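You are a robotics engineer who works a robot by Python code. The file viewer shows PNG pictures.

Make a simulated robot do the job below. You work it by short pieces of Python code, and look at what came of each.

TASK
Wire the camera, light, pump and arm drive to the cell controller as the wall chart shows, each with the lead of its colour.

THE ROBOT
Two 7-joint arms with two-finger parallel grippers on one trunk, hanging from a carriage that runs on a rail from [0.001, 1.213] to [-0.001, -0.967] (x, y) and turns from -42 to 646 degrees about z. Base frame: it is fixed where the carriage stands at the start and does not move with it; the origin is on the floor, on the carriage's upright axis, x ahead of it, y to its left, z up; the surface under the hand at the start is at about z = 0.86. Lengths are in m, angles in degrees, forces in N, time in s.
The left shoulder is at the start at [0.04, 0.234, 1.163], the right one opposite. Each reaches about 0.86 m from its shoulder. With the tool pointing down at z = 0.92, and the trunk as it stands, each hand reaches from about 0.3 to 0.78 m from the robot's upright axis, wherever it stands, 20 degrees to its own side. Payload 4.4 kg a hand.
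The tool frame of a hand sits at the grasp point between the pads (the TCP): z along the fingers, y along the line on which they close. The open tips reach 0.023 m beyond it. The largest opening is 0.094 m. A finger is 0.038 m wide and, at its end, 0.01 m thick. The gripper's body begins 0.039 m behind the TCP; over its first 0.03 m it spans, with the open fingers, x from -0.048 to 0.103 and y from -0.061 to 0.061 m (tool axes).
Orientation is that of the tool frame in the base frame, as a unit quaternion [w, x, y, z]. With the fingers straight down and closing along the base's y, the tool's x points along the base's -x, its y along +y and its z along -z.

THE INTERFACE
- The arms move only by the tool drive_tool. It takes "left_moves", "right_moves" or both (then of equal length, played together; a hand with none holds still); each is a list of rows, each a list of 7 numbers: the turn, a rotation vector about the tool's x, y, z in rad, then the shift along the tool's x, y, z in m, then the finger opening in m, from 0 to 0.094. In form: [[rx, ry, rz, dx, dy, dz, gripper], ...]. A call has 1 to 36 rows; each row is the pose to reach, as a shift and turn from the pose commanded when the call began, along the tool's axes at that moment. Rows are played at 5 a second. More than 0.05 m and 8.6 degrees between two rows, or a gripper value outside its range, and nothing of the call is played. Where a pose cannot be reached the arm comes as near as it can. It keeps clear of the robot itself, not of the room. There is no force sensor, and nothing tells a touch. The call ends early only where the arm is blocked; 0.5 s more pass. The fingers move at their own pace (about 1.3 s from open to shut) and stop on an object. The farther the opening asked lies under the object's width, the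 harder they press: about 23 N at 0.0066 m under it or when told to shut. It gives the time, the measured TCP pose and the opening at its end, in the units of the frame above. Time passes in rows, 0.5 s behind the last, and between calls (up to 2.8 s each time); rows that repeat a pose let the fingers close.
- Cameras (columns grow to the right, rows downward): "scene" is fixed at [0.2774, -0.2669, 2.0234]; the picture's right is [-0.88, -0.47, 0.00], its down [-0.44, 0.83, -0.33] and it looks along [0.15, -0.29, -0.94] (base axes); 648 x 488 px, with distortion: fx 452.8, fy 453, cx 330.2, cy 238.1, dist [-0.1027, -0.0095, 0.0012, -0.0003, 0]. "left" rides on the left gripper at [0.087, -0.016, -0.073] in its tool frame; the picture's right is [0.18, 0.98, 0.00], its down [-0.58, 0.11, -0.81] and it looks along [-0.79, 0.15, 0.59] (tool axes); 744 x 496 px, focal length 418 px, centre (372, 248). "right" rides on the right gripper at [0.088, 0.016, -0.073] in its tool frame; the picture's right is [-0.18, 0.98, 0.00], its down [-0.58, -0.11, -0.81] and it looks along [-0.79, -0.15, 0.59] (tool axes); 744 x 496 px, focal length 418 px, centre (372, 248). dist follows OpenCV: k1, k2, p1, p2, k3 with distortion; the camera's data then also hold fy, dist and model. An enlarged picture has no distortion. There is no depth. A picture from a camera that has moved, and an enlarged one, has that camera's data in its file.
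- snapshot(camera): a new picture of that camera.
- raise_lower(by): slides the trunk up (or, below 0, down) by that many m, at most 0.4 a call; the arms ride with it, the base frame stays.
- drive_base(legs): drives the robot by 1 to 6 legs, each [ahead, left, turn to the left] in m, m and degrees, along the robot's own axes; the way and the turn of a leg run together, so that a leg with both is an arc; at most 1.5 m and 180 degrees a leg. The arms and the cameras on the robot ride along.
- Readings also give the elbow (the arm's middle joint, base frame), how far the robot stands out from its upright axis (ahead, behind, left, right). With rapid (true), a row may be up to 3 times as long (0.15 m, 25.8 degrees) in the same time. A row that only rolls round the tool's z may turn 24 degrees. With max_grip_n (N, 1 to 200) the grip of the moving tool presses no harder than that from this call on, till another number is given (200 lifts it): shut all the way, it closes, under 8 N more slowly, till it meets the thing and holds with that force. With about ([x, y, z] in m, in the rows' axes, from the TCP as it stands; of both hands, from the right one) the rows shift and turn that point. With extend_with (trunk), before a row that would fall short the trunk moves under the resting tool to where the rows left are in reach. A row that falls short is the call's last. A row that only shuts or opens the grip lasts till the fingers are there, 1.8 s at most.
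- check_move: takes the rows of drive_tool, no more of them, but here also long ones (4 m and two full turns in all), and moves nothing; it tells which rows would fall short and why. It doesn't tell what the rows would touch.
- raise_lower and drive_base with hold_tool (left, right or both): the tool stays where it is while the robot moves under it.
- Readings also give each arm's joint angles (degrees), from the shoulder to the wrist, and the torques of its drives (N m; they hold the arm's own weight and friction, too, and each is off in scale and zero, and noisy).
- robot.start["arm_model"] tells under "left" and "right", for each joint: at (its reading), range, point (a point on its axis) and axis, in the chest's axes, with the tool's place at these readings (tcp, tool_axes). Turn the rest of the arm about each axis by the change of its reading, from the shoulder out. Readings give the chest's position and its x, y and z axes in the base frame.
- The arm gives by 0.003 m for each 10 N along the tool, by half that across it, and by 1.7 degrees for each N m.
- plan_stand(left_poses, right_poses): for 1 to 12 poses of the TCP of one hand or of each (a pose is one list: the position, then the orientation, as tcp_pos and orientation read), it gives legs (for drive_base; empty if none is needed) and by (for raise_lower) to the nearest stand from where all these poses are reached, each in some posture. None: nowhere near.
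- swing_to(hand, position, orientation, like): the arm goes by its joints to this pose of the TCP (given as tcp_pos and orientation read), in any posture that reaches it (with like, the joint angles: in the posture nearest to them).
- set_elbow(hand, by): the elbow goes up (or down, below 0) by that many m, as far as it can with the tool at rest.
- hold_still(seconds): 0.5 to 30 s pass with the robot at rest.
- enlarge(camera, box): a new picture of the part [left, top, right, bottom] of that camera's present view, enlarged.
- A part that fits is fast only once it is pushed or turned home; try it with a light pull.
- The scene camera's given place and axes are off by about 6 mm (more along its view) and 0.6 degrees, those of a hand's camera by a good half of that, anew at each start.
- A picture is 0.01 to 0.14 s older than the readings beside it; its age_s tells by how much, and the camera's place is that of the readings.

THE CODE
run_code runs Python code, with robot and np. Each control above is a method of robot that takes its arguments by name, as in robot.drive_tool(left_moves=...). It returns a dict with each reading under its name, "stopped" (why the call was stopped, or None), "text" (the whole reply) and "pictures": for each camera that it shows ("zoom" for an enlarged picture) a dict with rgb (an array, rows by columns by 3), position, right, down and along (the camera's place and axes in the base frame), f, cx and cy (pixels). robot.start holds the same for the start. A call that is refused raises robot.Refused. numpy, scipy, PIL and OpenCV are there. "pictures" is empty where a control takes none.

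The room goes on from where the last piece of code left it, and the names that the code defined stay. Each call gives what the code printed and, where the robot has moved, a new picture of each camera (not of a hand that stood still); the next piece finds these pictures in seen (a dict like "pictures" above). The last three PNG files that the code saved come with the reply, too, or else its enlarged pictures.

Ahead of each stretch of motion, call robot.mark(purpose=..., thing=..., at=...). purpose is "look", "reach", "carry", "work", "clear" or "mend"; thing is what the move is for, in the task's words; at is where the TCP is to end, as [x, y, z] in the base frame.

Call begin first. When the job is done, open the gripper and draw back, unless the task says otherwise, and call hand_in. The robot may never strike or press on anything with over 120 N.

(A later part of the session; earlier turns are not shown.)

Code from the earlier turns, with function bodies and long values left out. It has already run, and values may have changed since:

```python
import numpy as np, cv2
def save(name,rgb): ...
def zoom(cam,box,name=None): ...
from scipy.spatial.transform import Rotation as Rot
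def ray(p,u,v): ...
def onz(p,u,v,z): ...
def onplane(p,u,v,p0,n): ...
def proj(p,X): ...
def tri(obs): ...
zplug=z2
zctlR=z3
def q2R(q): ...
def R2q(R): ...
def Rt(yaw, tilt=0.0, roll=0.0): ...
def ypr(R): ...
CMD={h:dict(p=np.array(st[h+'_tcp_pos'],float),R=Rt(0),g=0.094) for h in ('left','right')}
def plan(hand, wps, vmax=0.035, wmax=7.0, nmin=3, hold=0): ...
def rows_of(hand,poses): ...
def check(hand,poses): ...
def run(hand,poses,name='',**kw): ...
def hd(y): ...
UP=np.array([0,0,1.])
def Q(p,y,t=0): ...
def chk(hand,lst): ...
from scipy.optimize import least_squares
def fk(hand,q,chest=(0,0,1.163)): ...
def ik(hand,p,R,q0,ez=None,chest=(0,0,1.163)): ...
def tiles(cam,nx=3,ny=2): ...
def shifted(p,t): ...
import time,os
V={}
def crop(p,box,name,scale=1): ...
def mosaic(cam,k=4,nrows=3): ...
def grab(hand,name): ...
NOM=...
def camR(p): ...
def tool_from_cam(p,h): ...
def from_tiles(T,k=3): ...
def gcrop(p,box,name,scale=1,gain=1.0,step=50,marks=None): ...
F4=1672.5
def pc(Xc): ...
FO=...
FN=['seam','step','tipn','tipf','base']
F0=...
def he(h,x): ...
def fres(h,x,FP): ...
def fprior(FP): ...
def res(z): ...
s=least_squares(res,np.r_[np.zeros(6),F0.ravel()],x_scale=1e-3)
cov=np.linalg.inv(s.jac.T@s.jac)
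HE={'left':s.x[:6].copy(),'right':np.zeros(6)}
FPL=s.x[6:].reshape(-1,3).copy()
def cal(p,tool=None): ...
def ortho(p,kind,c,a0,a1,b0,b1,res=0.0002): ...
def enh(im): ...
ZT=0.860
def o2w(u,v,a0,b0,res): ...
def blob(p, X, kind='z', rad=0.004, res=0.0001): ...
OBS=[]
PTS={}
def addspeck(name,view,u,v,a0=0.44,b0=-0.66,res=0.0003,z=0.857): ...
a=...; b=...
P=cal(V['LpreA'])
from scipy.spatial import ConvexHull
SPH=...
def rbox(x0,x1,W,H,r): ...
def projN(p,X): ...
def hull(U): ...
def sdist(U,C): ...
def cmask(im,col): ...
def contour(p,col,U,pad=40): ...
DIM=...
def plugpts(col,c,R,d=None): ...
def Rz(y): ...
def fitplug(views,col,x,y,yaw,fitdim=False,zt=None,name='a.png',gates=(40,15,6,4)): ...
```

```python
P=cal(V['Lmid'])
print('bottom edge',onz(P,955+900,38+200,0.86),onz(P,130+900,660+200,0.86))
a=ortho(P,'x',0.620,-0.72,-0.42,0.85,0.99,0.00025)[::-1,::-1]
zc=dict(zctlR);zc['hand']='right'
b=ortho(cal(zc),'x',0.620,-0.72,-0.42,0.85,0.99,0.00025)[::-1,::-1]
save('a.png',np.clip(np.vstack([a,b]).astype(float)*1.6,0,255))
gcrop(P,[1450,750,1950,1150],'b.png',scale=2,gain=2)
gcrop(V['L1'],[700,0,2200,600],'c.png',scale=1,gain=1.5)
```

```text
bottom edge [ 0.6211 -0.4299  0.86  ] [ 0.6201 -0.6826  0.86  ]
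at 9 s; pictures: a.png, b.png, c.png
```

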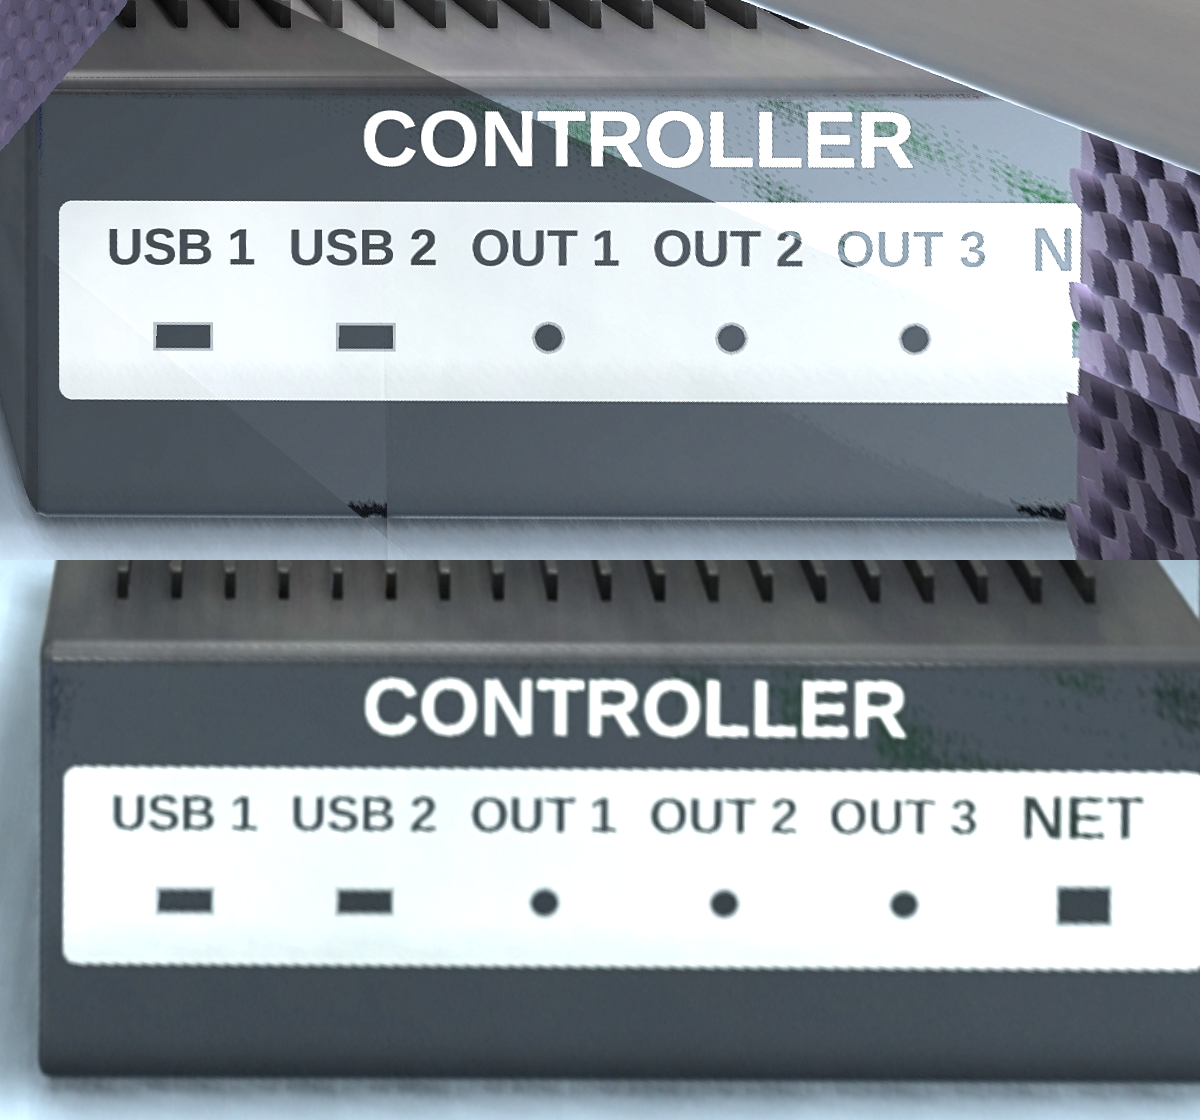

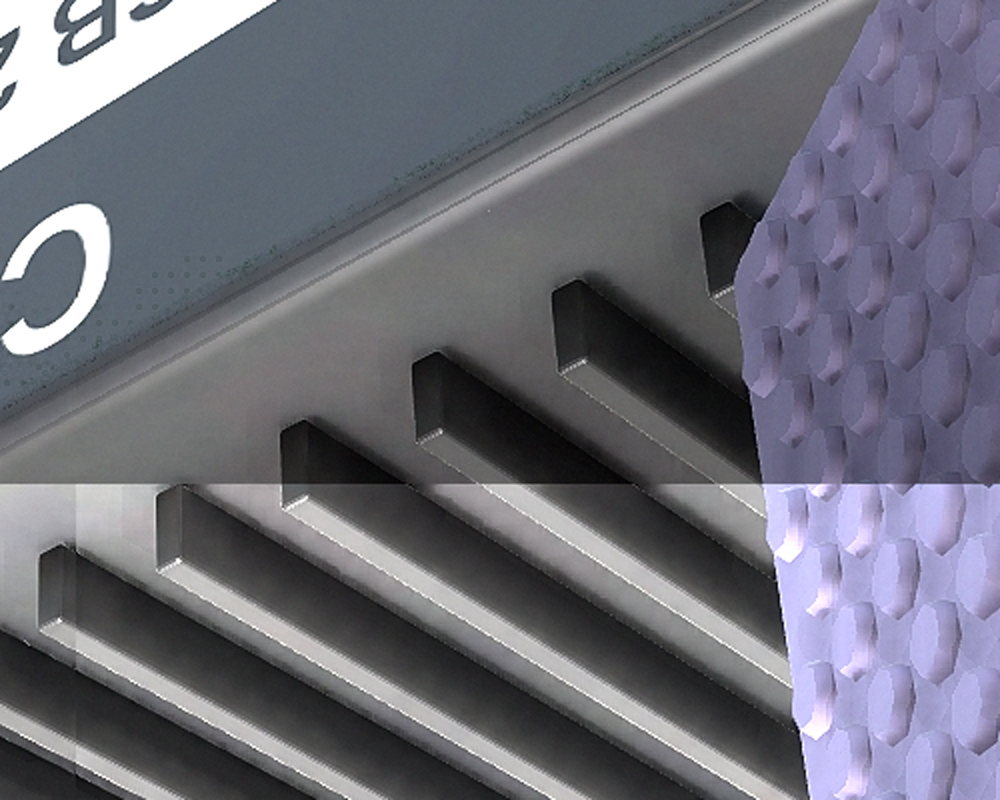

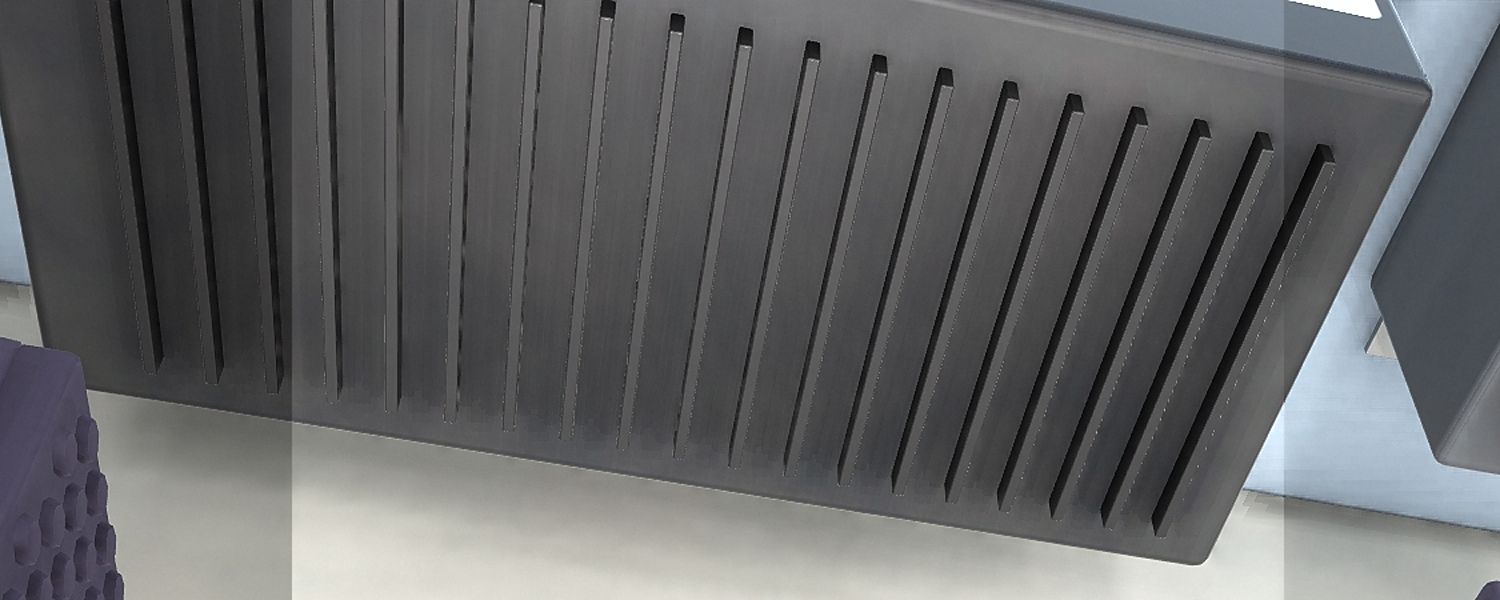

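```python
TILT=6.0
def grasp_tcp(c,yaw,s=0.011,clear=0.001,tilt=None,L=0.030):
    t=np.radians(TILT if tilt is None else tilt)
    back=0.019*np.cos(t)+0.023*np.sin(t)+s-L/2
    p=np.array(c)-back*hd(yaw);p[2]=ZT+0.023*np.cos(t)+0.019*np.sin(t)+clear
    return p
g=grasp_tcp([0.5203,-0.397,0.865],-85);print(g)
ps=plan('left',[(g+0.025*UP+[0,0.0015,0],(-85.2,TILT),0.036)],vmax=0.02,hold=1)
print(len(ps),check('left',ps))
r=run('left',ps,'lowA')
```

```text
[ 0.5188 -0.3798  0.8859]
6 every row is in reach
lowA t 10.7 stopped None n 6 tcp [ 0.519  -0.3792  0.9113] err mm [ 0.2078 -0.9342  0.44  ] ypr [-85.2154   5.8389  -0.0817] open 0.0367
   joints [79.1, 42.8, -90.1, 102.7, 83.1, -79.2, -25.3] tq [27.48, 1.7, 12.34, 1.52, 0.02, -0.04, 0.01] elbow [0.3295, -0.099, 1.1106] chest [0.0006, -0.564, 1.1651]
at 11 s; pictures: scene, left
```

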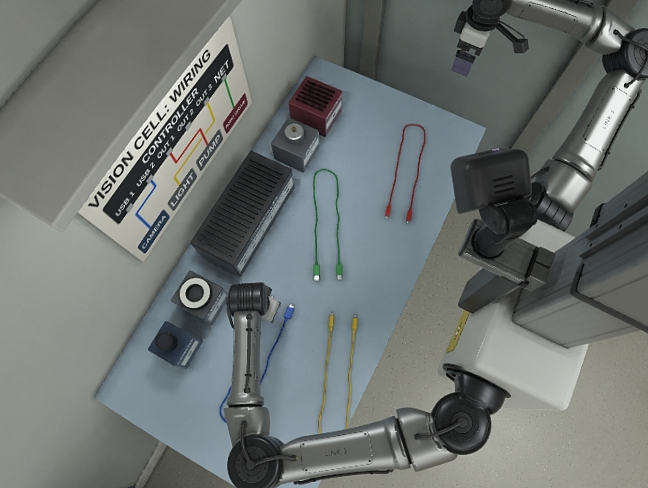

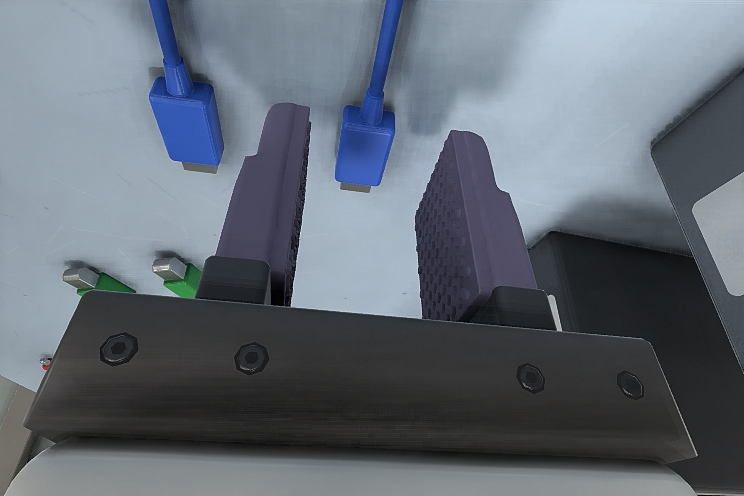

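```python
p=grab('left','LlowA')
t,R=tool_from_cam(p,'left');print(t,ypr(R),'cmd',p['cmd']['p'])
a=ortho(cal(V['LpreA']),'z',0.860,0.44,0.64,-0.66,-0.40,0.0003);b=ortho(cal(V['LlowA']),'z',0.860,0.44,0.64,-0.66,-0.40,0.0003)
save('b.png',np.hstack([enh(a),enh(b)]))
def cmask(im,col):
    f=cv2.GaussianBlur(im.astype(np.float32),(0,0),0.8)+4;r,g,b=f[...,0],f[...,1],f[...,2]
    if col=='blue': return (b/r>1.65)&(b/g>1.35)
    if col=='green': return (g/r>1.35)&(g/b>1.15)
    if col=='yellow': return (r/b>1.5)&(g/b>1.3)
    if col=='red': return (r/g>1.7)&(r/b>1.7)
cA,yA=fitplug([cal(V['LlowA'])],'blue',0.5203,-0.397,-85,fitdim=True)
cA,yA=fitplug([cal(V['LpreA']),cal(V['LlowA'])],'blue',0.5203,-0.397,-85,fitdim=True)
```

```text
[ 0.5176 -0.3795  0.9109] [-85.2795   6.0215  -0.1174] cmd [ 0.5188 -0.3783  0.9109]
blue centre [ 0.5187 -0.3969] yaw -84.3 dims [29.9521 17.8443 10.6474] rms 0.71 n 869
blue centre [ 0.5198 -0.4007] yaw -84.27 dims [37.7705 19.1699  4.1911] rms 1.0 n 1306
at 11 s; pictures: b.png, a.png
```

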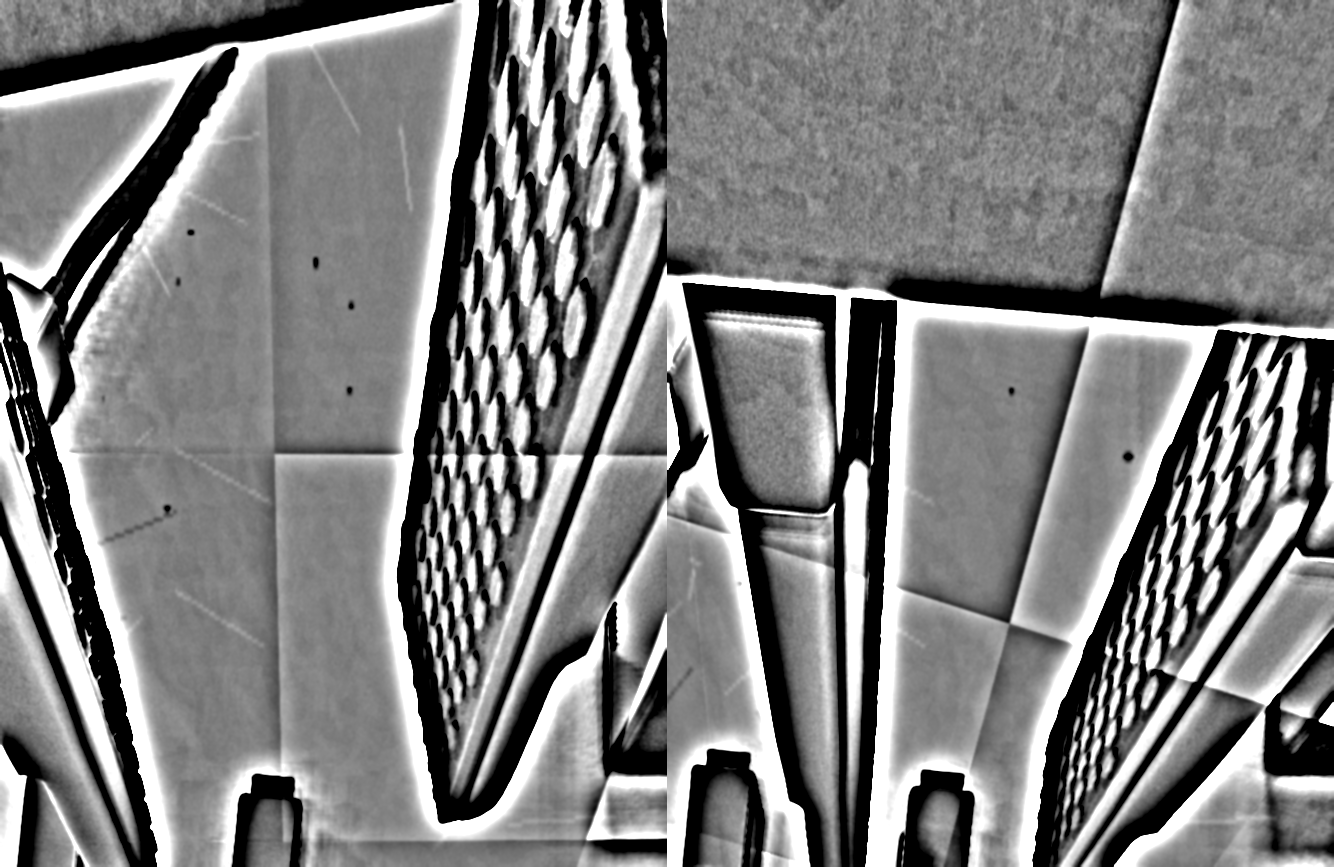

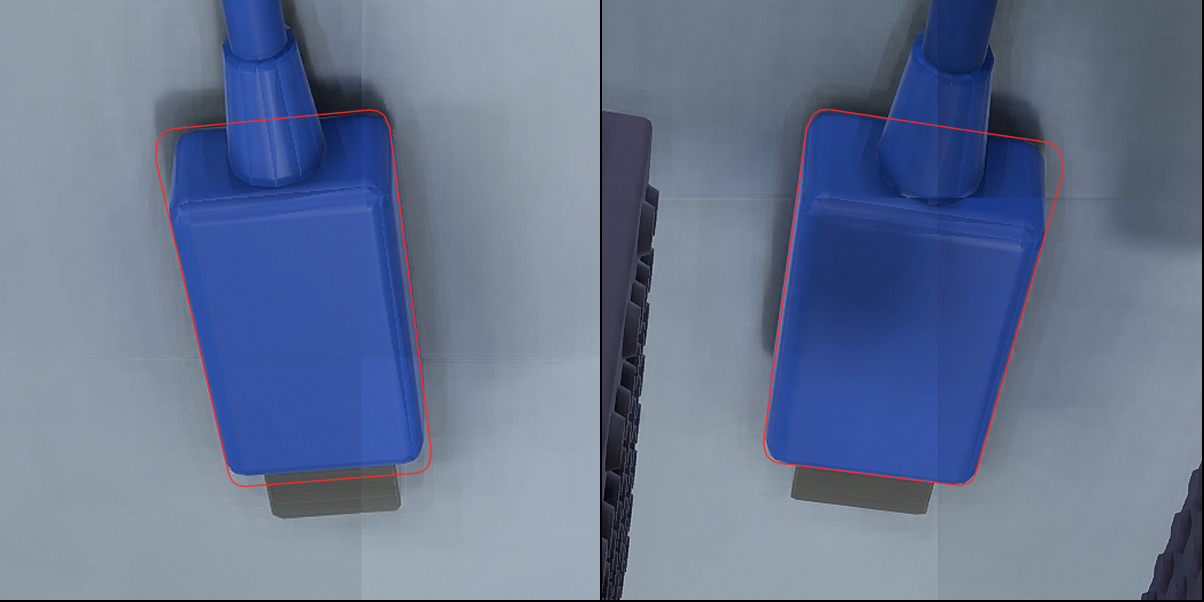

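```python
DIM['blue']=[0.030,0.018,0.0105,0.0015]
c=CMD['left']['p']
g=np.array([c[0]-0.0005,c[1]-0.0002,0.8856])
ps=plan('left',[(g,(-84.3,TILT),0.034)],vmax=0.012)
ps+=[(ps[-1][0],ps[-1][1],0.0)]
print(len(ps),check('left',ps))
r=run('left',ps,'gripA')
```

```text
5 every row is in reach
gripA t 12.7 stopped None n 5 tcp [ 0.5165 -0.3801  0.8859] err mm [-1.7922 -1.6342  0.3   ] ypr [-84.0876   5.7501  -0.216 ] open 0.017
   joints [76.8, 42.4, -90.8, 101.7, 81.0, -77.3, -24.5] tq [27.6, 2.14, 12.55, 1.91, -0.11, -0.02, -0.02] elbow [0.33, -0.0979, 1.0967] chest [0.0007, -0.564, 1.1651]
at 13 s; pictures: scene, left
```

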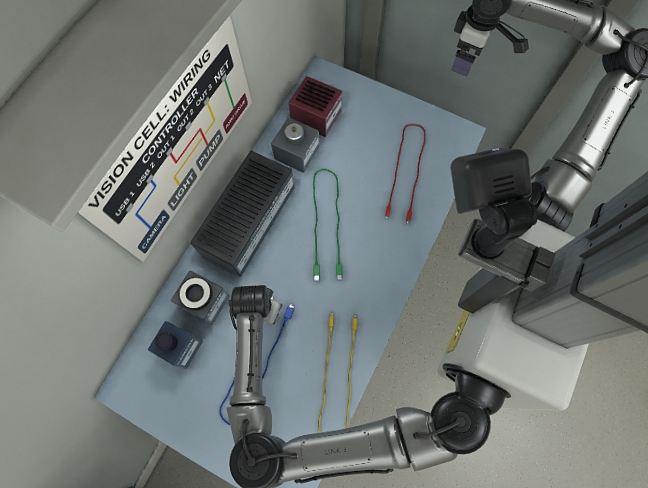

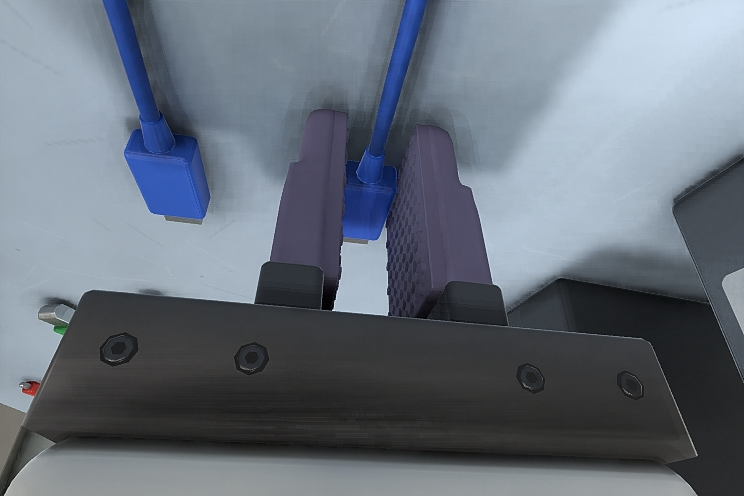

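```python
p=grab('left','LgripA')
t,R=tool_from_cam(p,'left');print(t,ypr(R),'cmd',p['cmd']['p'])
z6=zoom('left',[320,140,444,264],'b.png')
def toolcam(p):
    # the camera of picture p in the tool frame
    h=p['hand'];tc,Rc=he(h,HE[h]);q=dict(p);q.update(position=tc,right=Rc[:,0],down=Rc[:,1],along=Rc[:,2]);return q
cB,yB=fitplug([cal(V['LgripA'])],'blue',0.4605,-0.4,-84.3)
cB,yB=fitplug([cal(V['LlowA'])],'blue',0.4605,-0.4,-84.3)
gcrop(V['LgripA'],[1300,560,1700,1060],'c.png',scale=2.5,gain=1.6)
```

```text
[ 0.5183 -0.3785  0.8857] [-84.1852   6.0537  -0.2214] cmd [ 0.5183 -0.3785  0.8856]
blue centre [ 0.4605 -0.4012] yaw -85.03 dims [30.  18.  10.5] rms 1.35 n 914
blue centre [ 0.4588 -0.4028] yaw -84.73 dims [30.  18.  10.5] rms 1.04 n 936
at 13 s; pictures: b.png, a.png, c.png
```

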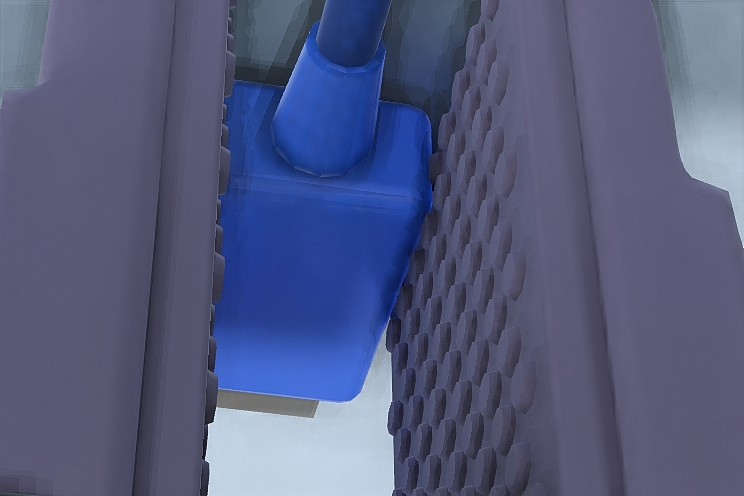

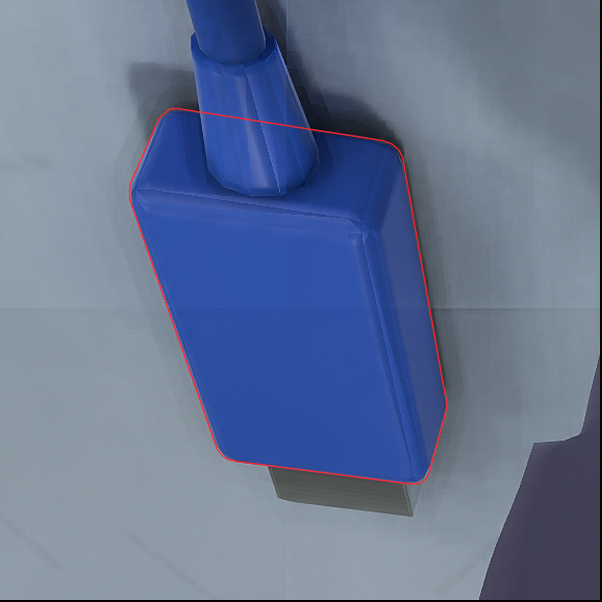

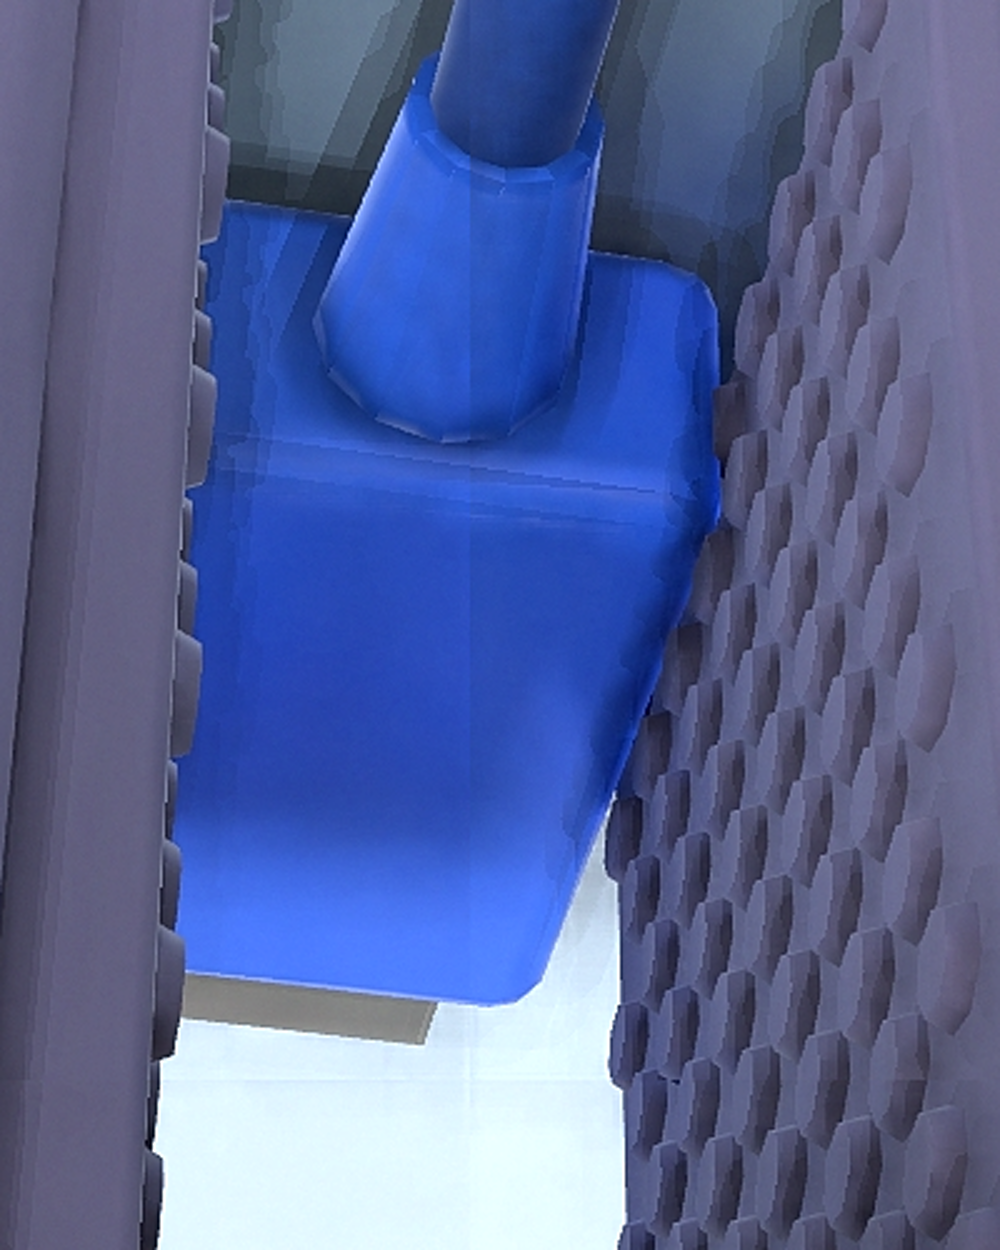

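```python
robot.mark(purpose='carry',thing='blue lead to the camera',at=[0.588,-0.193,0.926])
ps=plan('left',[([0.517,-0.372,0.925],(-79,TILT),0.0),([0.532,-0.193,0.945],(0,TILT),0.0)],vmax=0.025,wmax=7,hold=1)
print(len(ps),check('left',ps))
r=run('left',ps,'camS1')
```

```text
20 every row is in reach
camS1 t 16.8 stopped None n 20 tcp [ 0.5292 -0.1942  0.9463] err mm [-2.8 -1.2  1.3] ypr [ 0.1144  5.8449 -0.0058] open 0.017
   joints [79.4, 61.6, -85.2, 100.6, 80.6, -81.8, 39.3] tq [23.71, 2.41, 13.08, 0.77, -0.19, 0.03, -0.02] elbow [0.2401, -0.0161, 1.1312] chest [-0.0006, -0.5634, 1.1658]
at 17 s; pictures: scene, left
```

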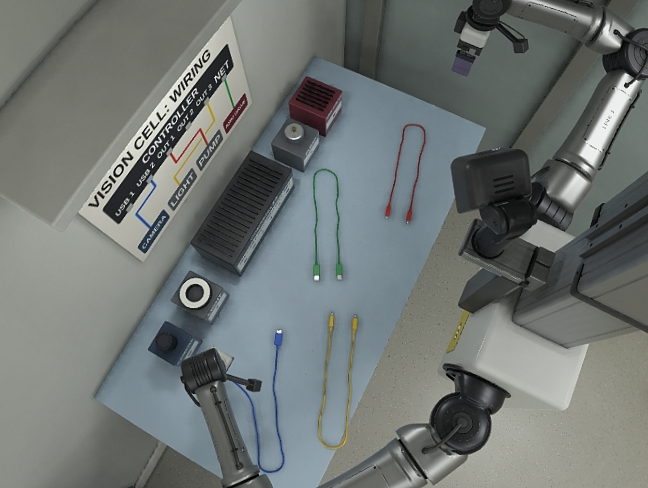

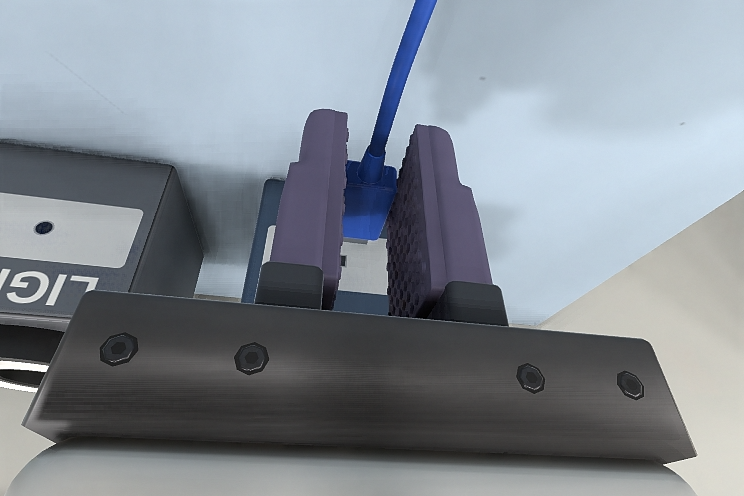

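```python
p=grab('left','LcamS1')
t,R=tool_from_cam(p,'left');print(t,ypr(R),'cmd',p['cmd']['p'])
gcrop(V['LcamS1'],[1250,800,1650,1300],'a.png',scale=2.5,gain=1.3)
a=ortho(cal(V['LcamS1']),'x',0.620,-0.39,-0.14,0.85,0.97,0.00025)[::-1,::-1]
b=ortho(cal(V['L1']),'x',0.620,-0.39,-0.14,0.85,0.97,0.00025)[::-1,::-1]
c=ortho(cal(V['LpreA']),'x',0.620,-0.39,-0.14,0.85,0.97,0.00025)[::-1,::-1]
save('b.png',np.clip(np.vstack([a,b,c]).astype(float)*1.2,0,255))
A=V['LgripA']['rgb'][560:1060,1300:1700].astype(float);B=V['LcamS1']['rgb'][560:1060,1300:1700].astype(float)
save('c.png',cv2.resize(np.clip(np.dstack([A[...,2],B[...,2],B[...,2]])*1.3,0,255).astype(np.uint8),None,fx=2,fy=2))
```

```text
[ 0.5317 -0.1945  0.9458] [0.1255 5.9233 0.0171] cmd [ 0.532 -0.193  0.945]
at 17 s; pictures: a.png, b.png, c.png
```

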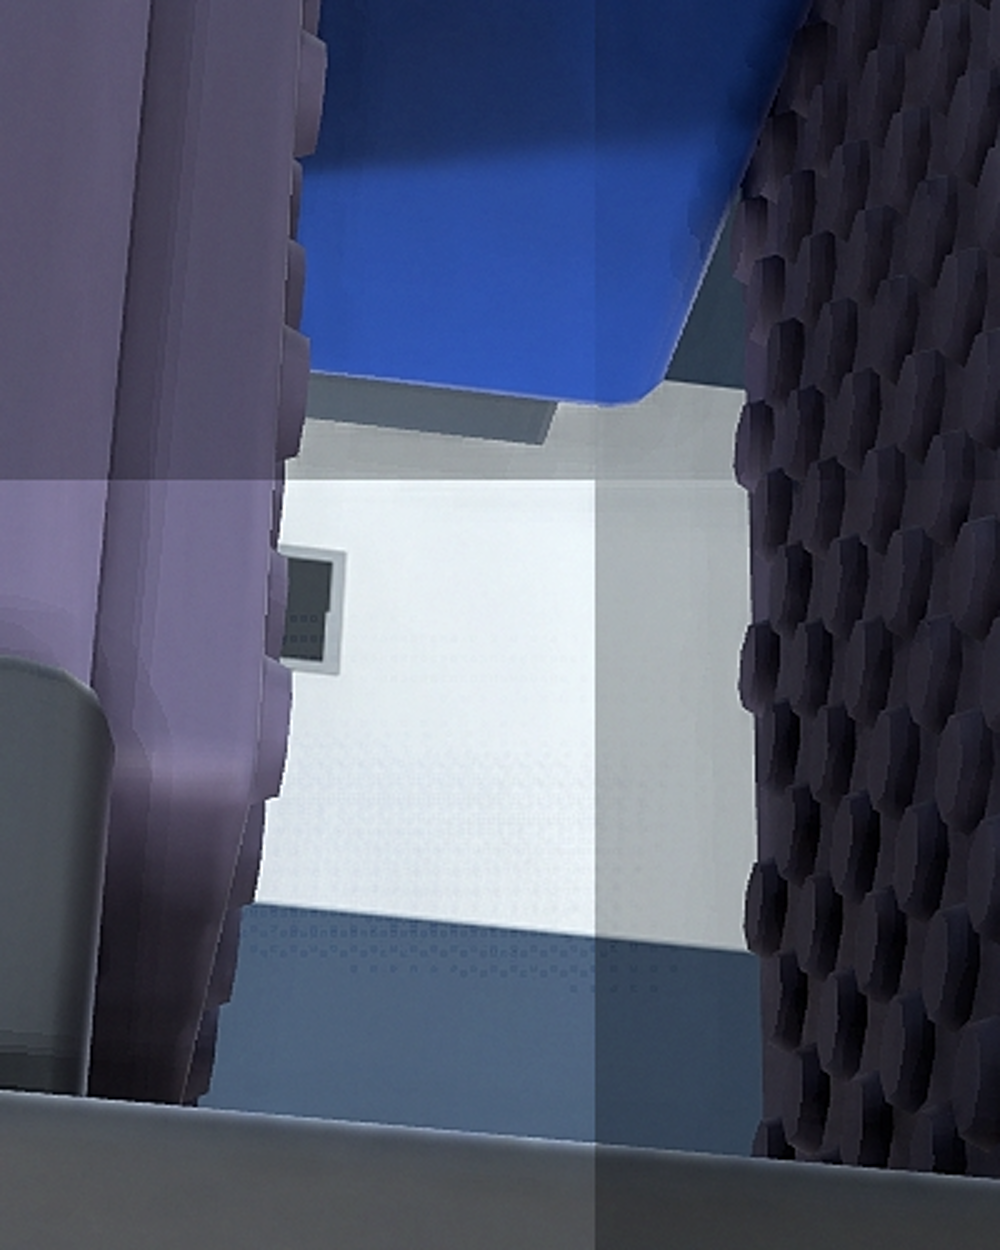

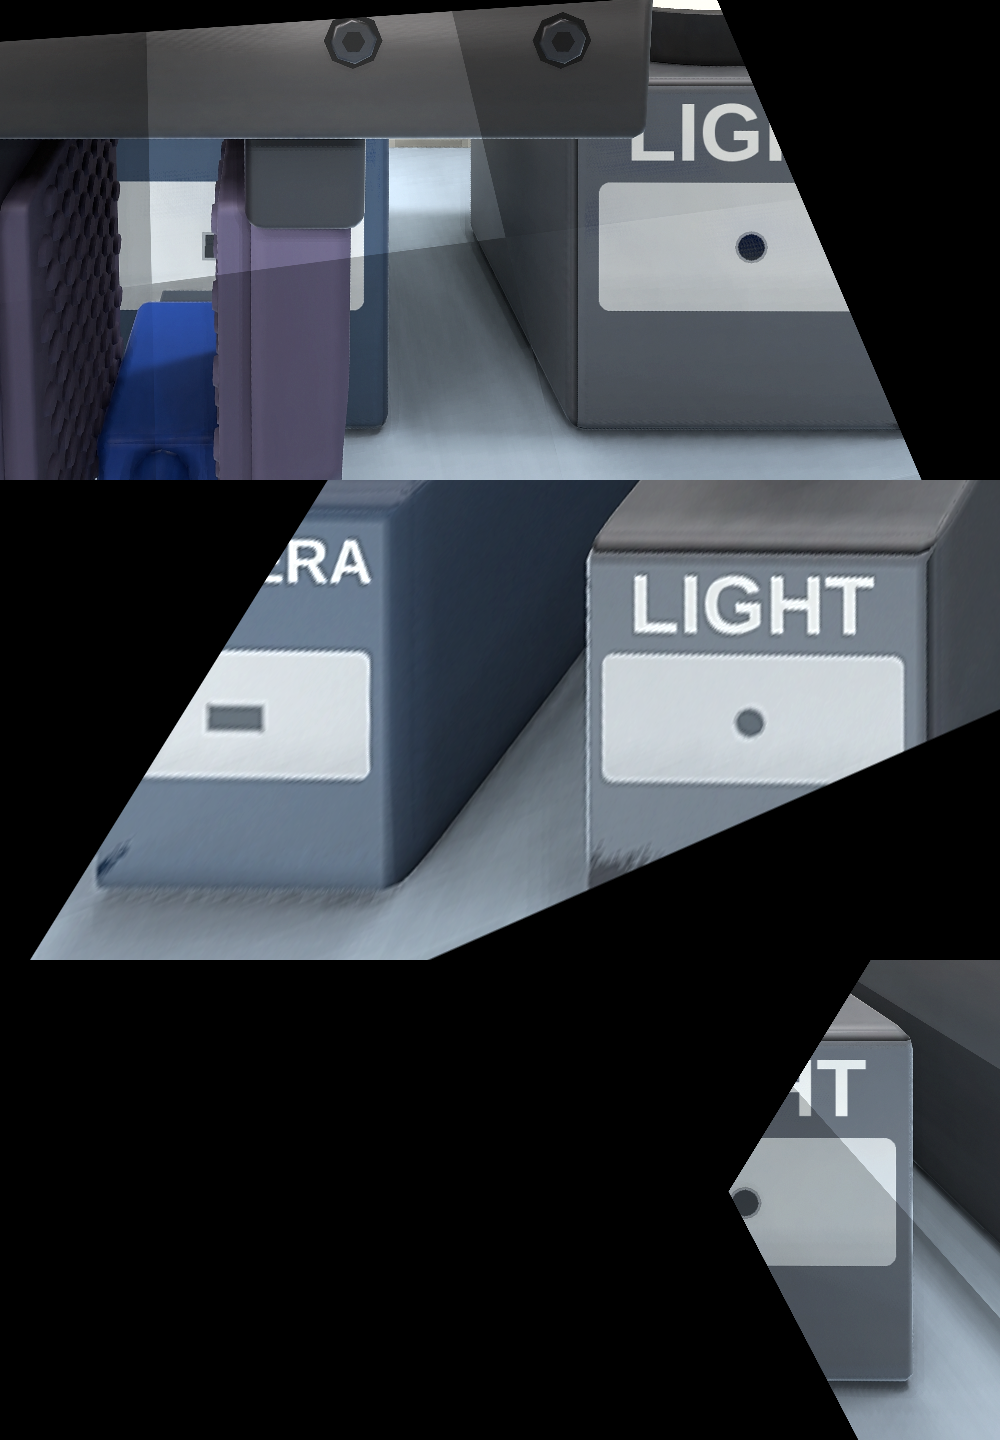

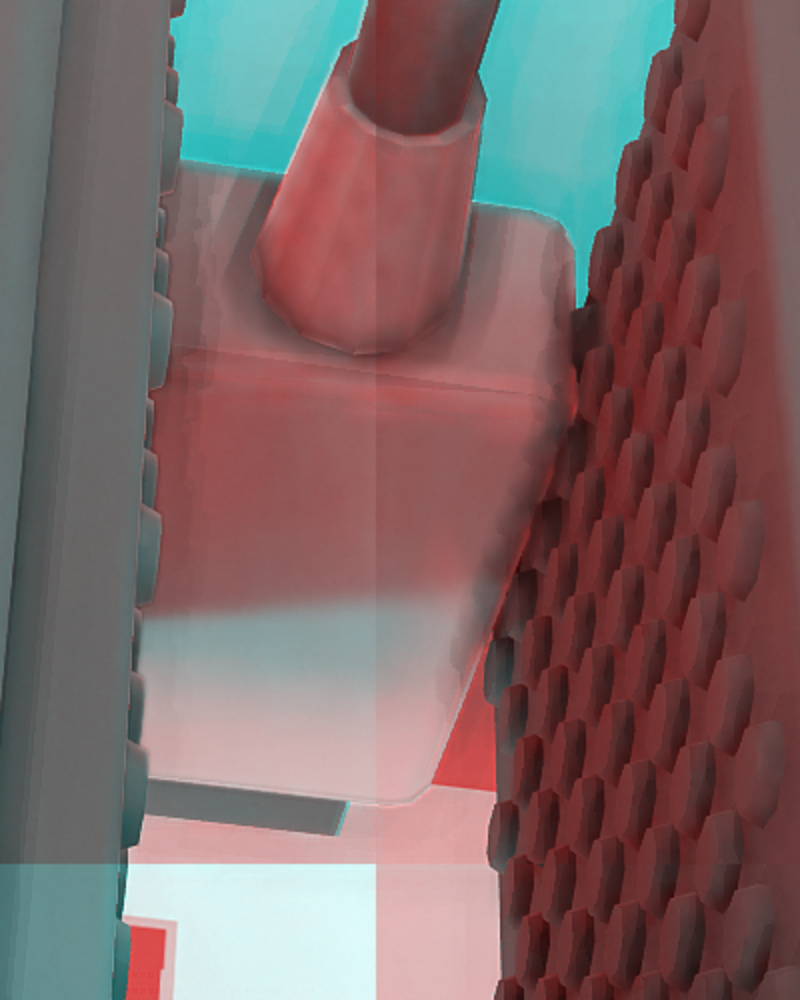

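```python
from scipy.sparse import lil_matrix
def addo(view,name,X,sig=0.0003):
    P=cal(V[view]);q=proj(P,X);d=np.linalg.norm(np.array(X)-P['position'])
    OBS[:]=[o for o in OBS if not(o[0]==view and o[1]==name)]
    OBS.append((view,name,q[0],q[1],max(1.5,sig*F4/d*0.7)));PTS.setdefault(name,np.array(X,float))
def fo(u,v,x=0.62,y1=-0.14,z1=0.97,res=0.00025): return np.array([x,y1-(u+1)*res,z1-(v+1)*res])
for view,lst in {'LcamS1':dict(light=(751,247),lTL=(599,183),lBL=(599,311),lL=(674,160),camE=(202.5,247),cBR=(364,310)),
                 'L1':dict(light=(749.5,242.5),lTL=(602,175),lBL=(602,302),lTR=(904,177),lL=(676,154),camE=(206,238),cam=(235.5,238),cBR=(370,300)),
                 'LpreA':dict(light=(745,243),lTR=(896,178),lBR=(896,306))}.items():
    for n,uv in lst.items(): addo(view,'f_'+n,fo(*uv),0.0004)
# controller sockets in Lmid
for n,u in zip(['USB1','USB2','OUT1','OUT2','OUT3'],[183,365.5,548,731.5,915]):
    q,c,A,e,W=blob(cal(V['Lmid']),fo(u,337,y1=-0.42,z1=0.99),'x',rad=0.012,res=0.0001);print(n,W,round(A,1));addo('Lmid','c_'+n,W,0.0002)
def speck(view,name,X,rad=0.003,quiet=False):
    q,c,A,e,W=blob(cal(V[view]),np.array(X),rad=rad)
    ok=c>0.04 and 0.6<A<8 and not e
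    if not quiet: print(view,name,W,round(c,3),round(A,1),e,ok)
    if ok: addo(view,name,W,0.0002)
    return ok
speck('LlowA','s3',[0.44+344*0.0003,-0.66+391*0.0003,0.86]);speck('LlowA','s4',[0.44+461*0.0003,-0.66+456*0.0003,0.86])
speck('Lmid','s4',[0.44+465*0.0003,-0.66+451*0.0003,0.857])
LINES=[] # (view,u,v,plane,sigma): points on a box's foot line
def foot(view,plane,X): q=proj(cal(V[view]),X);LINES.append((view,q[0],q[1],plane,0.0004))
foot('LcamS1','f',fo(600,428.5));foot('LcamS1','f',fo(880,429));foot('LcamS1','f',fo(365,428));foot('LpreA','f',fo(870,421))
foot('Lmid','c',fo(100,516,y1=-0.42,z1=0.99));foot('Lmid','c',fo(950,519,y1=-0.42,z1=0.99))
POSE={};PL={'f':0.623,'c':0.621,'r':0.622}
def rv(R): return Rot.from_matrix(R).as_rotvec()
def ba(hands=('left',),verbose=True):
    global ZT
    vs=[n for n in V if V[n]['hand'] in hands];obs=[o for o in OBS if o[0] in vs];ln=[l for l in LINES if l[0] in vs]
    ps=sorted({o[1] for o in obs});pls=sorted(PL)
    iv={n:i for i,n in enumerate(vs)};ip={n:i for i,n in enumerate(ps)}
    meas={}
    for n in vs:
        p=V[n];h=p['hand'];meas[n]=(tool_from_cam(p,h),(np.array(p['read'][h+'_tcp_pos']),q2R(p['read'][h+'_orientation'])),(p['cmd']['p'],p['cmd']['R']))
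    nh=len(hands)
    z0=np.r_[np.concatenate([HE[h] for h in hands]),FPL.ravel(),ZT,[PL[k] for k in pls],np.zeros(6*nh),np.zeros(6*len(vs)),np.concatenate([PTS[n] for n in ps])]
    o1=6*nh;o2=o1+15;o3=o2+1+len(pls);o4=o3+6*nh;o5=o4+6*len(vs)
    def unpack(z):
        H={h:z[6*i:6*i+6] for i,h in enumerate(hands)};off={h:z[o3+6*i:o3+6*i+6] for i,h in enumerate(hands)}
        E=z[o4:o5].reshape(-1,6);Rs=Rot.from_rotvec(E[:,3:]).as_matrix()
        T={n:(meas[n][2][0]+E[i,:3],Rs[i]@meas[n][2][1]) for n,i in iv.items()}
        return H,z[o1:o2].reshape(-1,3),z[o2],dict(zip(pls,z[o2+1:o3])),off,E,T,z[o5:].reshape(-1,3)
    dm={n:[np.r_[m[0]-meas[n][2][0],rv(m[1]@meas[n][2][1].T)] for m in meas[n][:2]] for n in vs}
    s1=np.r_[[0.0007]*3,[np.radians(0.12)]*3];s2=np.r_[[0.001]*3,[np.radians(0.15)]*3]
    def f(z):
        H,FP,zt,pl,off,E,T,X=unpack(z);r=[];C={}
        hes={h:he(h,H[h]) for h in hands}
        for n in vs:
            t,R=T[n];tc,Rc=hes[V[n]['hand']];C[n]=(t+R@tc,R@Rc)
        for v,n,u,w,sg in obs: r+=list((pc(C[v][1].T@(X[ip[n]]-C[v][0]))-[u,w])/sg)
        for v,u,w,k,sg in ln:
            d=C[v][1]@np.array([(u-1488)/F4,(w-992)/F4,1]);Y=C[v][0]+d*(pl[k]-C[v][0][0])/d[0];r.append((Y[2]-zt-0.0003)/sg)
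        for n in ps:
            if n[0]=='s': r.append((X[ip[n],2]-zt)/0.00005)
            elif n[1]=='_' and n[0] in pl: r.append((X[ip[n],0]-pl[n[0]])/0.0001)
        r+=[(pl[k]-0.622)/0.005 for k in pls]
        for h in hands:
            r+=fres(h,H[h],FP)+list(H[h][:3]/0.004)+list(H[h][3:]/0.007)+list(off[h][:3]/0.002)+list(off[h][3:]/0.005)
            prev=None
            for n in [n for n in vs if V[n]['hand']==h]:
                e=E[iv[n]];r+=list((e-dm[n][0])/s1)+list((e-dm[n][1])/s2)
                if V[n].get('touch'): continue
                r+=list((e-off[h])/np.r_[[0.001]*3,[0.004]*3])
                if prev is not None:
                    d=np.linalg.norm(meas[n][2][0]-meas[prev][2][0])
                    r+=list((e-E[iv[prev]])/np.r_[[0.0003+0.004*d]*3,[0.0015+0.02*d]*3])
                prev=n
        return np.r_[r,fprior(FP)]
    s=least_squares(f,z0,x_scale=1e-3,loss='soft_l1',f_scale=2.0,max_nfev=15)
    H,FP,zt,pl,off,E,T,X=unpack(s.x)
    for h in hands: HE[h]=H[h].copy()
    for n in vs: POSE[n]=T[n]
    for n in ps: PTS[n]=X[ip[n]].copy()
    PL.update(pl);ZT=zt;FPL[:]=FP
    sd=np.sqrt(np.diag(np.linalg.pinv(s.jac.T@s.jac)))
    if verbose:
        for i,h in enumerate(hands): print(h,'HE mm',H[h][:3]*1000,'deg',np.degrees(H[h][3:]),'sd',sd[6*i:6*i+6]*[1e3,1e3,1e3,57,57,57])
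        print('zt',round(zt,5),round(sd[o2],5),{k:round(v,5) for k,v in pl.items()})
        for n in vs[-verbose if verbose is not True else 0:]: print(' ',n,T[n][0],ypr(T[n][1]),'e mm',E[iv[n],:3]*1000)
        rr=s.fun[:2*len(obs)].reshape(-1,2);print('rms',np.sqrt((rr**2).mean()).round(2),[(o[0],o[1],r_.round(1)) for o,r_ in zip(obs,rr) if np.abs(r_).max()>2.5])
_cal=cal
def cal(p,tool=None):
    if tool is None:
        for n in V:
            if V[n] is p and n in POSE: tool=POSE[n]
    return _cal(p,tool)
V={k:V[k] for k in ['L1','R1','Lmid','LpreA','LlowA','LgripA','LcamS1']}
ba()
print({k:v for k,v in PTS.items()})
```

```text
USB1 [ 0.62   -0.466   0.9057] 82.2
USB2 [ 0.62   -0.5116  0.9056] 83.1
OUT1 [ 0.62   -0.5573  0.9054] 37.8
OUT2 [ 0.62   -0.603   0.9052] 38.2
OUT3 [ 0.62   -0.6489  0.9051] 38.6
LlowA s3 [ 0.5432 -0.5429  0.86  ] 0.152 1.7 False True
LlowA s4 [ 0.5783 -0.5231  0.86  ] 0.163 4.5 False True
Lmid s4 [ 0.5794 -0.5247  0.857 ] 0.151 4.8 False True
left HE mm [-0.3049  0.7177  0.7629] deg [0.1591 0.1371 0.0326] sd [0.4691 0.2079 0.4582 0.0721 0.1357 0.0674]
zt 0.85868 0.00096 {'c': np.float64(0.62029), 'f': np.float64(0.62034), 'r': np.float64(0.622)}
  L1 [ 0.5648 -0.5781  1.259 ] [-0.0509  0.0119  0.0276] e mm [0.4918 0.5711 0.5195]
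  Lmid [ 0.5243 -0.4206  1.0601] [-54.9948   2.9941  -0.0191] e mm [-0.6717 -0.562   0.0746]
  LpreA [ 0.5263 -0.3578  0.9553] [-101.9949    4.992     0.0079] e mm [ 0.072  -1.1096  0.3429]
  LlowA [ 0.5181 -0.3785  0.9105] [-85.2091   5.9927  -0.0064] e mm [-0.6829 -0.2456 -0.335 ]
  LgripA [ 0.5181 -0.3786  0.8856] [-84.2968   5.9988  -0.0044] e mm [-0.2147 -0.1451 -0.0394]
  LcamS1 [ 0.5316 -0.1939  0.9453] [-0.0031  5.9958 -0.0018] e mm [-0.3629 -0.8803  0.3001]
rms 1.52 [('Lmid', 's1', array([-1.8,  3.2])), ('Lmid', 's2', array([-1.9,  3.1])), ('Lmid', 's3', array([-0.8,  2.8])), ('LpreA', 'f_lTR', array([0.1, 6.3])), ('LpreA', 'f_lBR', array([4.6, 0.2]))]
{'s1': array([ 0.496 , -0.592 ,  0.8587]), 's2': array([ 0.4921, -0.5773,  0.8587]), 's3': array([ 0.5442, -0.5443,  0.8586]), 'f_light': array([ 0.6203, -0.3274,  0.9076]), 'f_lTL': array([ 0.6203, -0.2898,  0.9237]), 'f_lBL': array([ 0.6203, -0.2898,  0.8917]), 'f_lL': array([ 0.6203, -0.3086,  0.9294]), 'f_camE': array([ 0.6203, -0.1907,  0.9079]), 'f_cBR': array([ 0.6204, -0.2311,  0.892 ]), 'f_lTR': array([ 0.6203, -0.366 ,  0.9249]), 'f_cam': array([ 0.6203, -0.1993,  0.9101]), 'f_lBR': array([ 0.6202, -0.3642,  0.8928]), 'c_USB1': array([ 0.6203, -0.466 ,  0.9058]), 'c_USB2': array([ 0.6203, -0.5116,  0.9056]), 'c_OUT1': array([ 0.6203, -0.5573,  0.9054]), 'c_OUT2': array([ 0.6203, -0.6031,  0.9053]), 'c_OUT3': array([ 0.6203, -0.649 ,  0.9051]), 's4': array([ 0.579 , -0.5233,  0.8587])}
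at 17 s; pictures: none, as the robot has not moved
```

```python
_ls=least_squares
class GN: pass
def gn(f,z0,iters=6,**kw):
    z=z0.copy()
    for it in range(iters):
        r=f(z);J=np.empty((len(r),len(z)))
        for i in range(len(z)):
            d=z.copy();d[i]+=1e-7;J[:,i]=(f(d)-r)/1e-7
        w=np.ones(len(r)) if it<1 else 1/np.sqrt(np.sqrt(1+(r/2.5)**2))
        dz=np.linalg.lstsq(J*w[:,None],-r*w,rcond=None)[0];z+=dz
        if np.abs(dz).max()<2e-5: break
    s=GN();s.x=z;s.fun=f(z);s.jac=J*w[:,None];return s
_ba=ba
def ba(*a,**k):
    global least_squares
    least_squares=gn
    try: _ba(*a,**k)
    finally: least_squares=_ls
t0=time.time();ba();print(time.time()-t0)
print({k:v for k,v in PTS.items()})
```

```text
left HE mm [-0.269   0.5535  1.3679] deg [ 0.1119  0.0024 -0.0327] sd [0.3962 0.1837 0.4286 0.0651 0.1067 0.0583]
zt 0.86122 0.00068 {'c': np.float64(0.62091), 'f': np.float64(0.62063), 'r': np.float64(0.622)}
  L1 [ 0.5649 -0.579   1.2585] [0.0822 0.0253 0.0755] e mm [ 0.6026 -0.2835 -0.0099]
  Lmid [ 0.5248 -0.4208  1.0605] [-54.7488   2.8371  -0.0448] e mm [-0.1525 -0.7516  0.5402]
  LpreA [ 0.5262 -0.358   0.9558] [-101.8148    4.8695    0.0387] e mm [-0.085  -1.3746  0.7868]
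  LlowA [ 0.5183 -0.3794  0.9114] [-85.1591   5.9496  -0.0817] e mm [-0.4749 -1.1687  0.5671]
  LgripA [ 0.5178 -0.3794  0.886 ] [-84.1881   5.941   -0.1528] e mm [-0.4912 -0.9815  0.437 ]
  LcamS1 [ 0.5312 -0.194   0.9454] [0.146  5.8751 0.0401] e mm [-0.7576 -0.9552  0.4027]
rms 0.23 []
0.5953950881958008
{'s1': array([ 0.497 , -0.5884,  0.8612]), 's2': array([ 0.4931, -0.5739,  0.8612]), 's3': array([ 0.5442, -0.5414,  0.8612]), 'f_light': array([ 0.6206, -0.3275,  0.907 ]), 'f_lTL': array([ 0.6206, -0.2896,  0.923 ]), 'f_lBL': array([ 0.6206, -0.2895,  0.891 ]), 'f_lL': array([ 0.6206, -0.3084,  0.9288]), 'f_camE': array([ 0.6206, -0.19  ,  0.9071]), 'f_cBR': array([ 0.6207, -0.2307,  0.8912]), 'f_lTR': array([ 0.6206, -0.3659,  0.9233]), 'f_cam': array([ 0.6206, -0.1972,  0.907 ]), 'f_lBR': array([ 0.6206, -0.3659,  0.8909]), 'c_USB1': array([ 0.6209, -0.4655,  0.9063]), 'c_USB2': array([ 0.6209, -0.511 ,  0.9062]), 'c_OUT1': array([ 0.6209, -0.5566,  0.9062]), 'c_OUT2': array([ 0.6209, -0.6022,  0.9061]), 'c_OUT3': array([ 0.6209, -0.6478,  0.9061]), 's4': array([ 0.579 , -0.5219,  0.8612])}
at 17 s; pictures: none, as the robot has not moved
```

```python
cA,yA=fitplug([cal(V['LpreA']),cal(V['LlowA'])],'blue',0.5195,-0.397,-84.5,fitdim=True,name=None)
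cB,yB=fitplug([cal(V['LgripA']),cal(V['LlowA'])],'blue',0.4595,-0.402,-84.5,fitdim=True,name=None)
cG,yG=fitplug([cal(V['LgripA'])],'blue',0.5195,-0.397,-84.2,name=None,gates=(12,6,4,3))
t,R=POSE['LgripA'];print('in tool',R.T@(cG-t))
TIP={'blue':[0.009,0.0125,0.0045]}
def wire(col,c,R):
    L,W,H,r=DIM[col];l,w,h=TIP[col]
    top=np.array([[L/2,w/2,h/2],[L/2+l,w/2,h/2],[L/2+l,-w/2,h/2],[L/2,-w/2,h/2]])
    fr=np.array([[L/2+l,w/2,h/2],[L/2+l,w/2,-h/2],[L/2+l,-w/2,-h/2],[L/2+l,-w/2,h/2]])
    return [top@R.T+c,fr@R.T+c]
def overlay(p,col,c,R,name,hw=200,extra=[],gain=1.3,size=900,ctr=None):
    U=projN(p,plugpts(col,c,R));m=[hull(U)[1]]+[projN(p,w) for w in wire(col,c,R)]+[projN(p,e) for e in extra]
    ct=(projN(p,c+R[:,0]*0.012)[0] if ctr is None else np.array(ctr)).astype(int)
    return gcrop(p,[max(ct[0]-hw,0),max(ct[1]-hw,0),max(ct[0]-hw,0)+2*hw,max(ct[1]-hw,0)+2*hw],name,scale=size/(2*hw),gain=gain,marks=m)
overlay(cal(V['LgripA']),'blue',cG,Rz(yG),'a.png',hw=260)
save('b.png',np.hstack([overlay(cal(V['LlowA']),'blue',cB,Rz(yB),None,hw=130,size=700),overlay(cal(V['LpreA']),'blue',cA,Rz(yA),None,hw=130,size=700)]))
a=ortho(cal(V['Lmid']),'x',PL['c'],-0.525,-0.495,0.895,0.917,0.00005)[::-1,::-1]
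b=ortho(cal(V['LcamS1']),'x',PL['f'],-0.212,-0.182,0.895,0.917,0.00005)[::-1,::-1]
save('c.png',np.hstack([a,b]))
```

```text
blue centre [ 0.5196 -0.3966] yaw -84.24 dims [30.524  17.7762  9.816 ] rms 1.21 n 1570
blue centre [ 0.4606 -0.4011] yaw -85.45 dims [31.1635 17.1808 10.746 ] rms 1.81 n 1092
blue centre [ 0.5191 -0.3966] yaw -85.9 dims [30.  18.  10.5] rms 1.45 n 192
in tool [-0.0151 -0.0004  0.0212]
at 17 s; pictures: a.png, b.png, c.png
```

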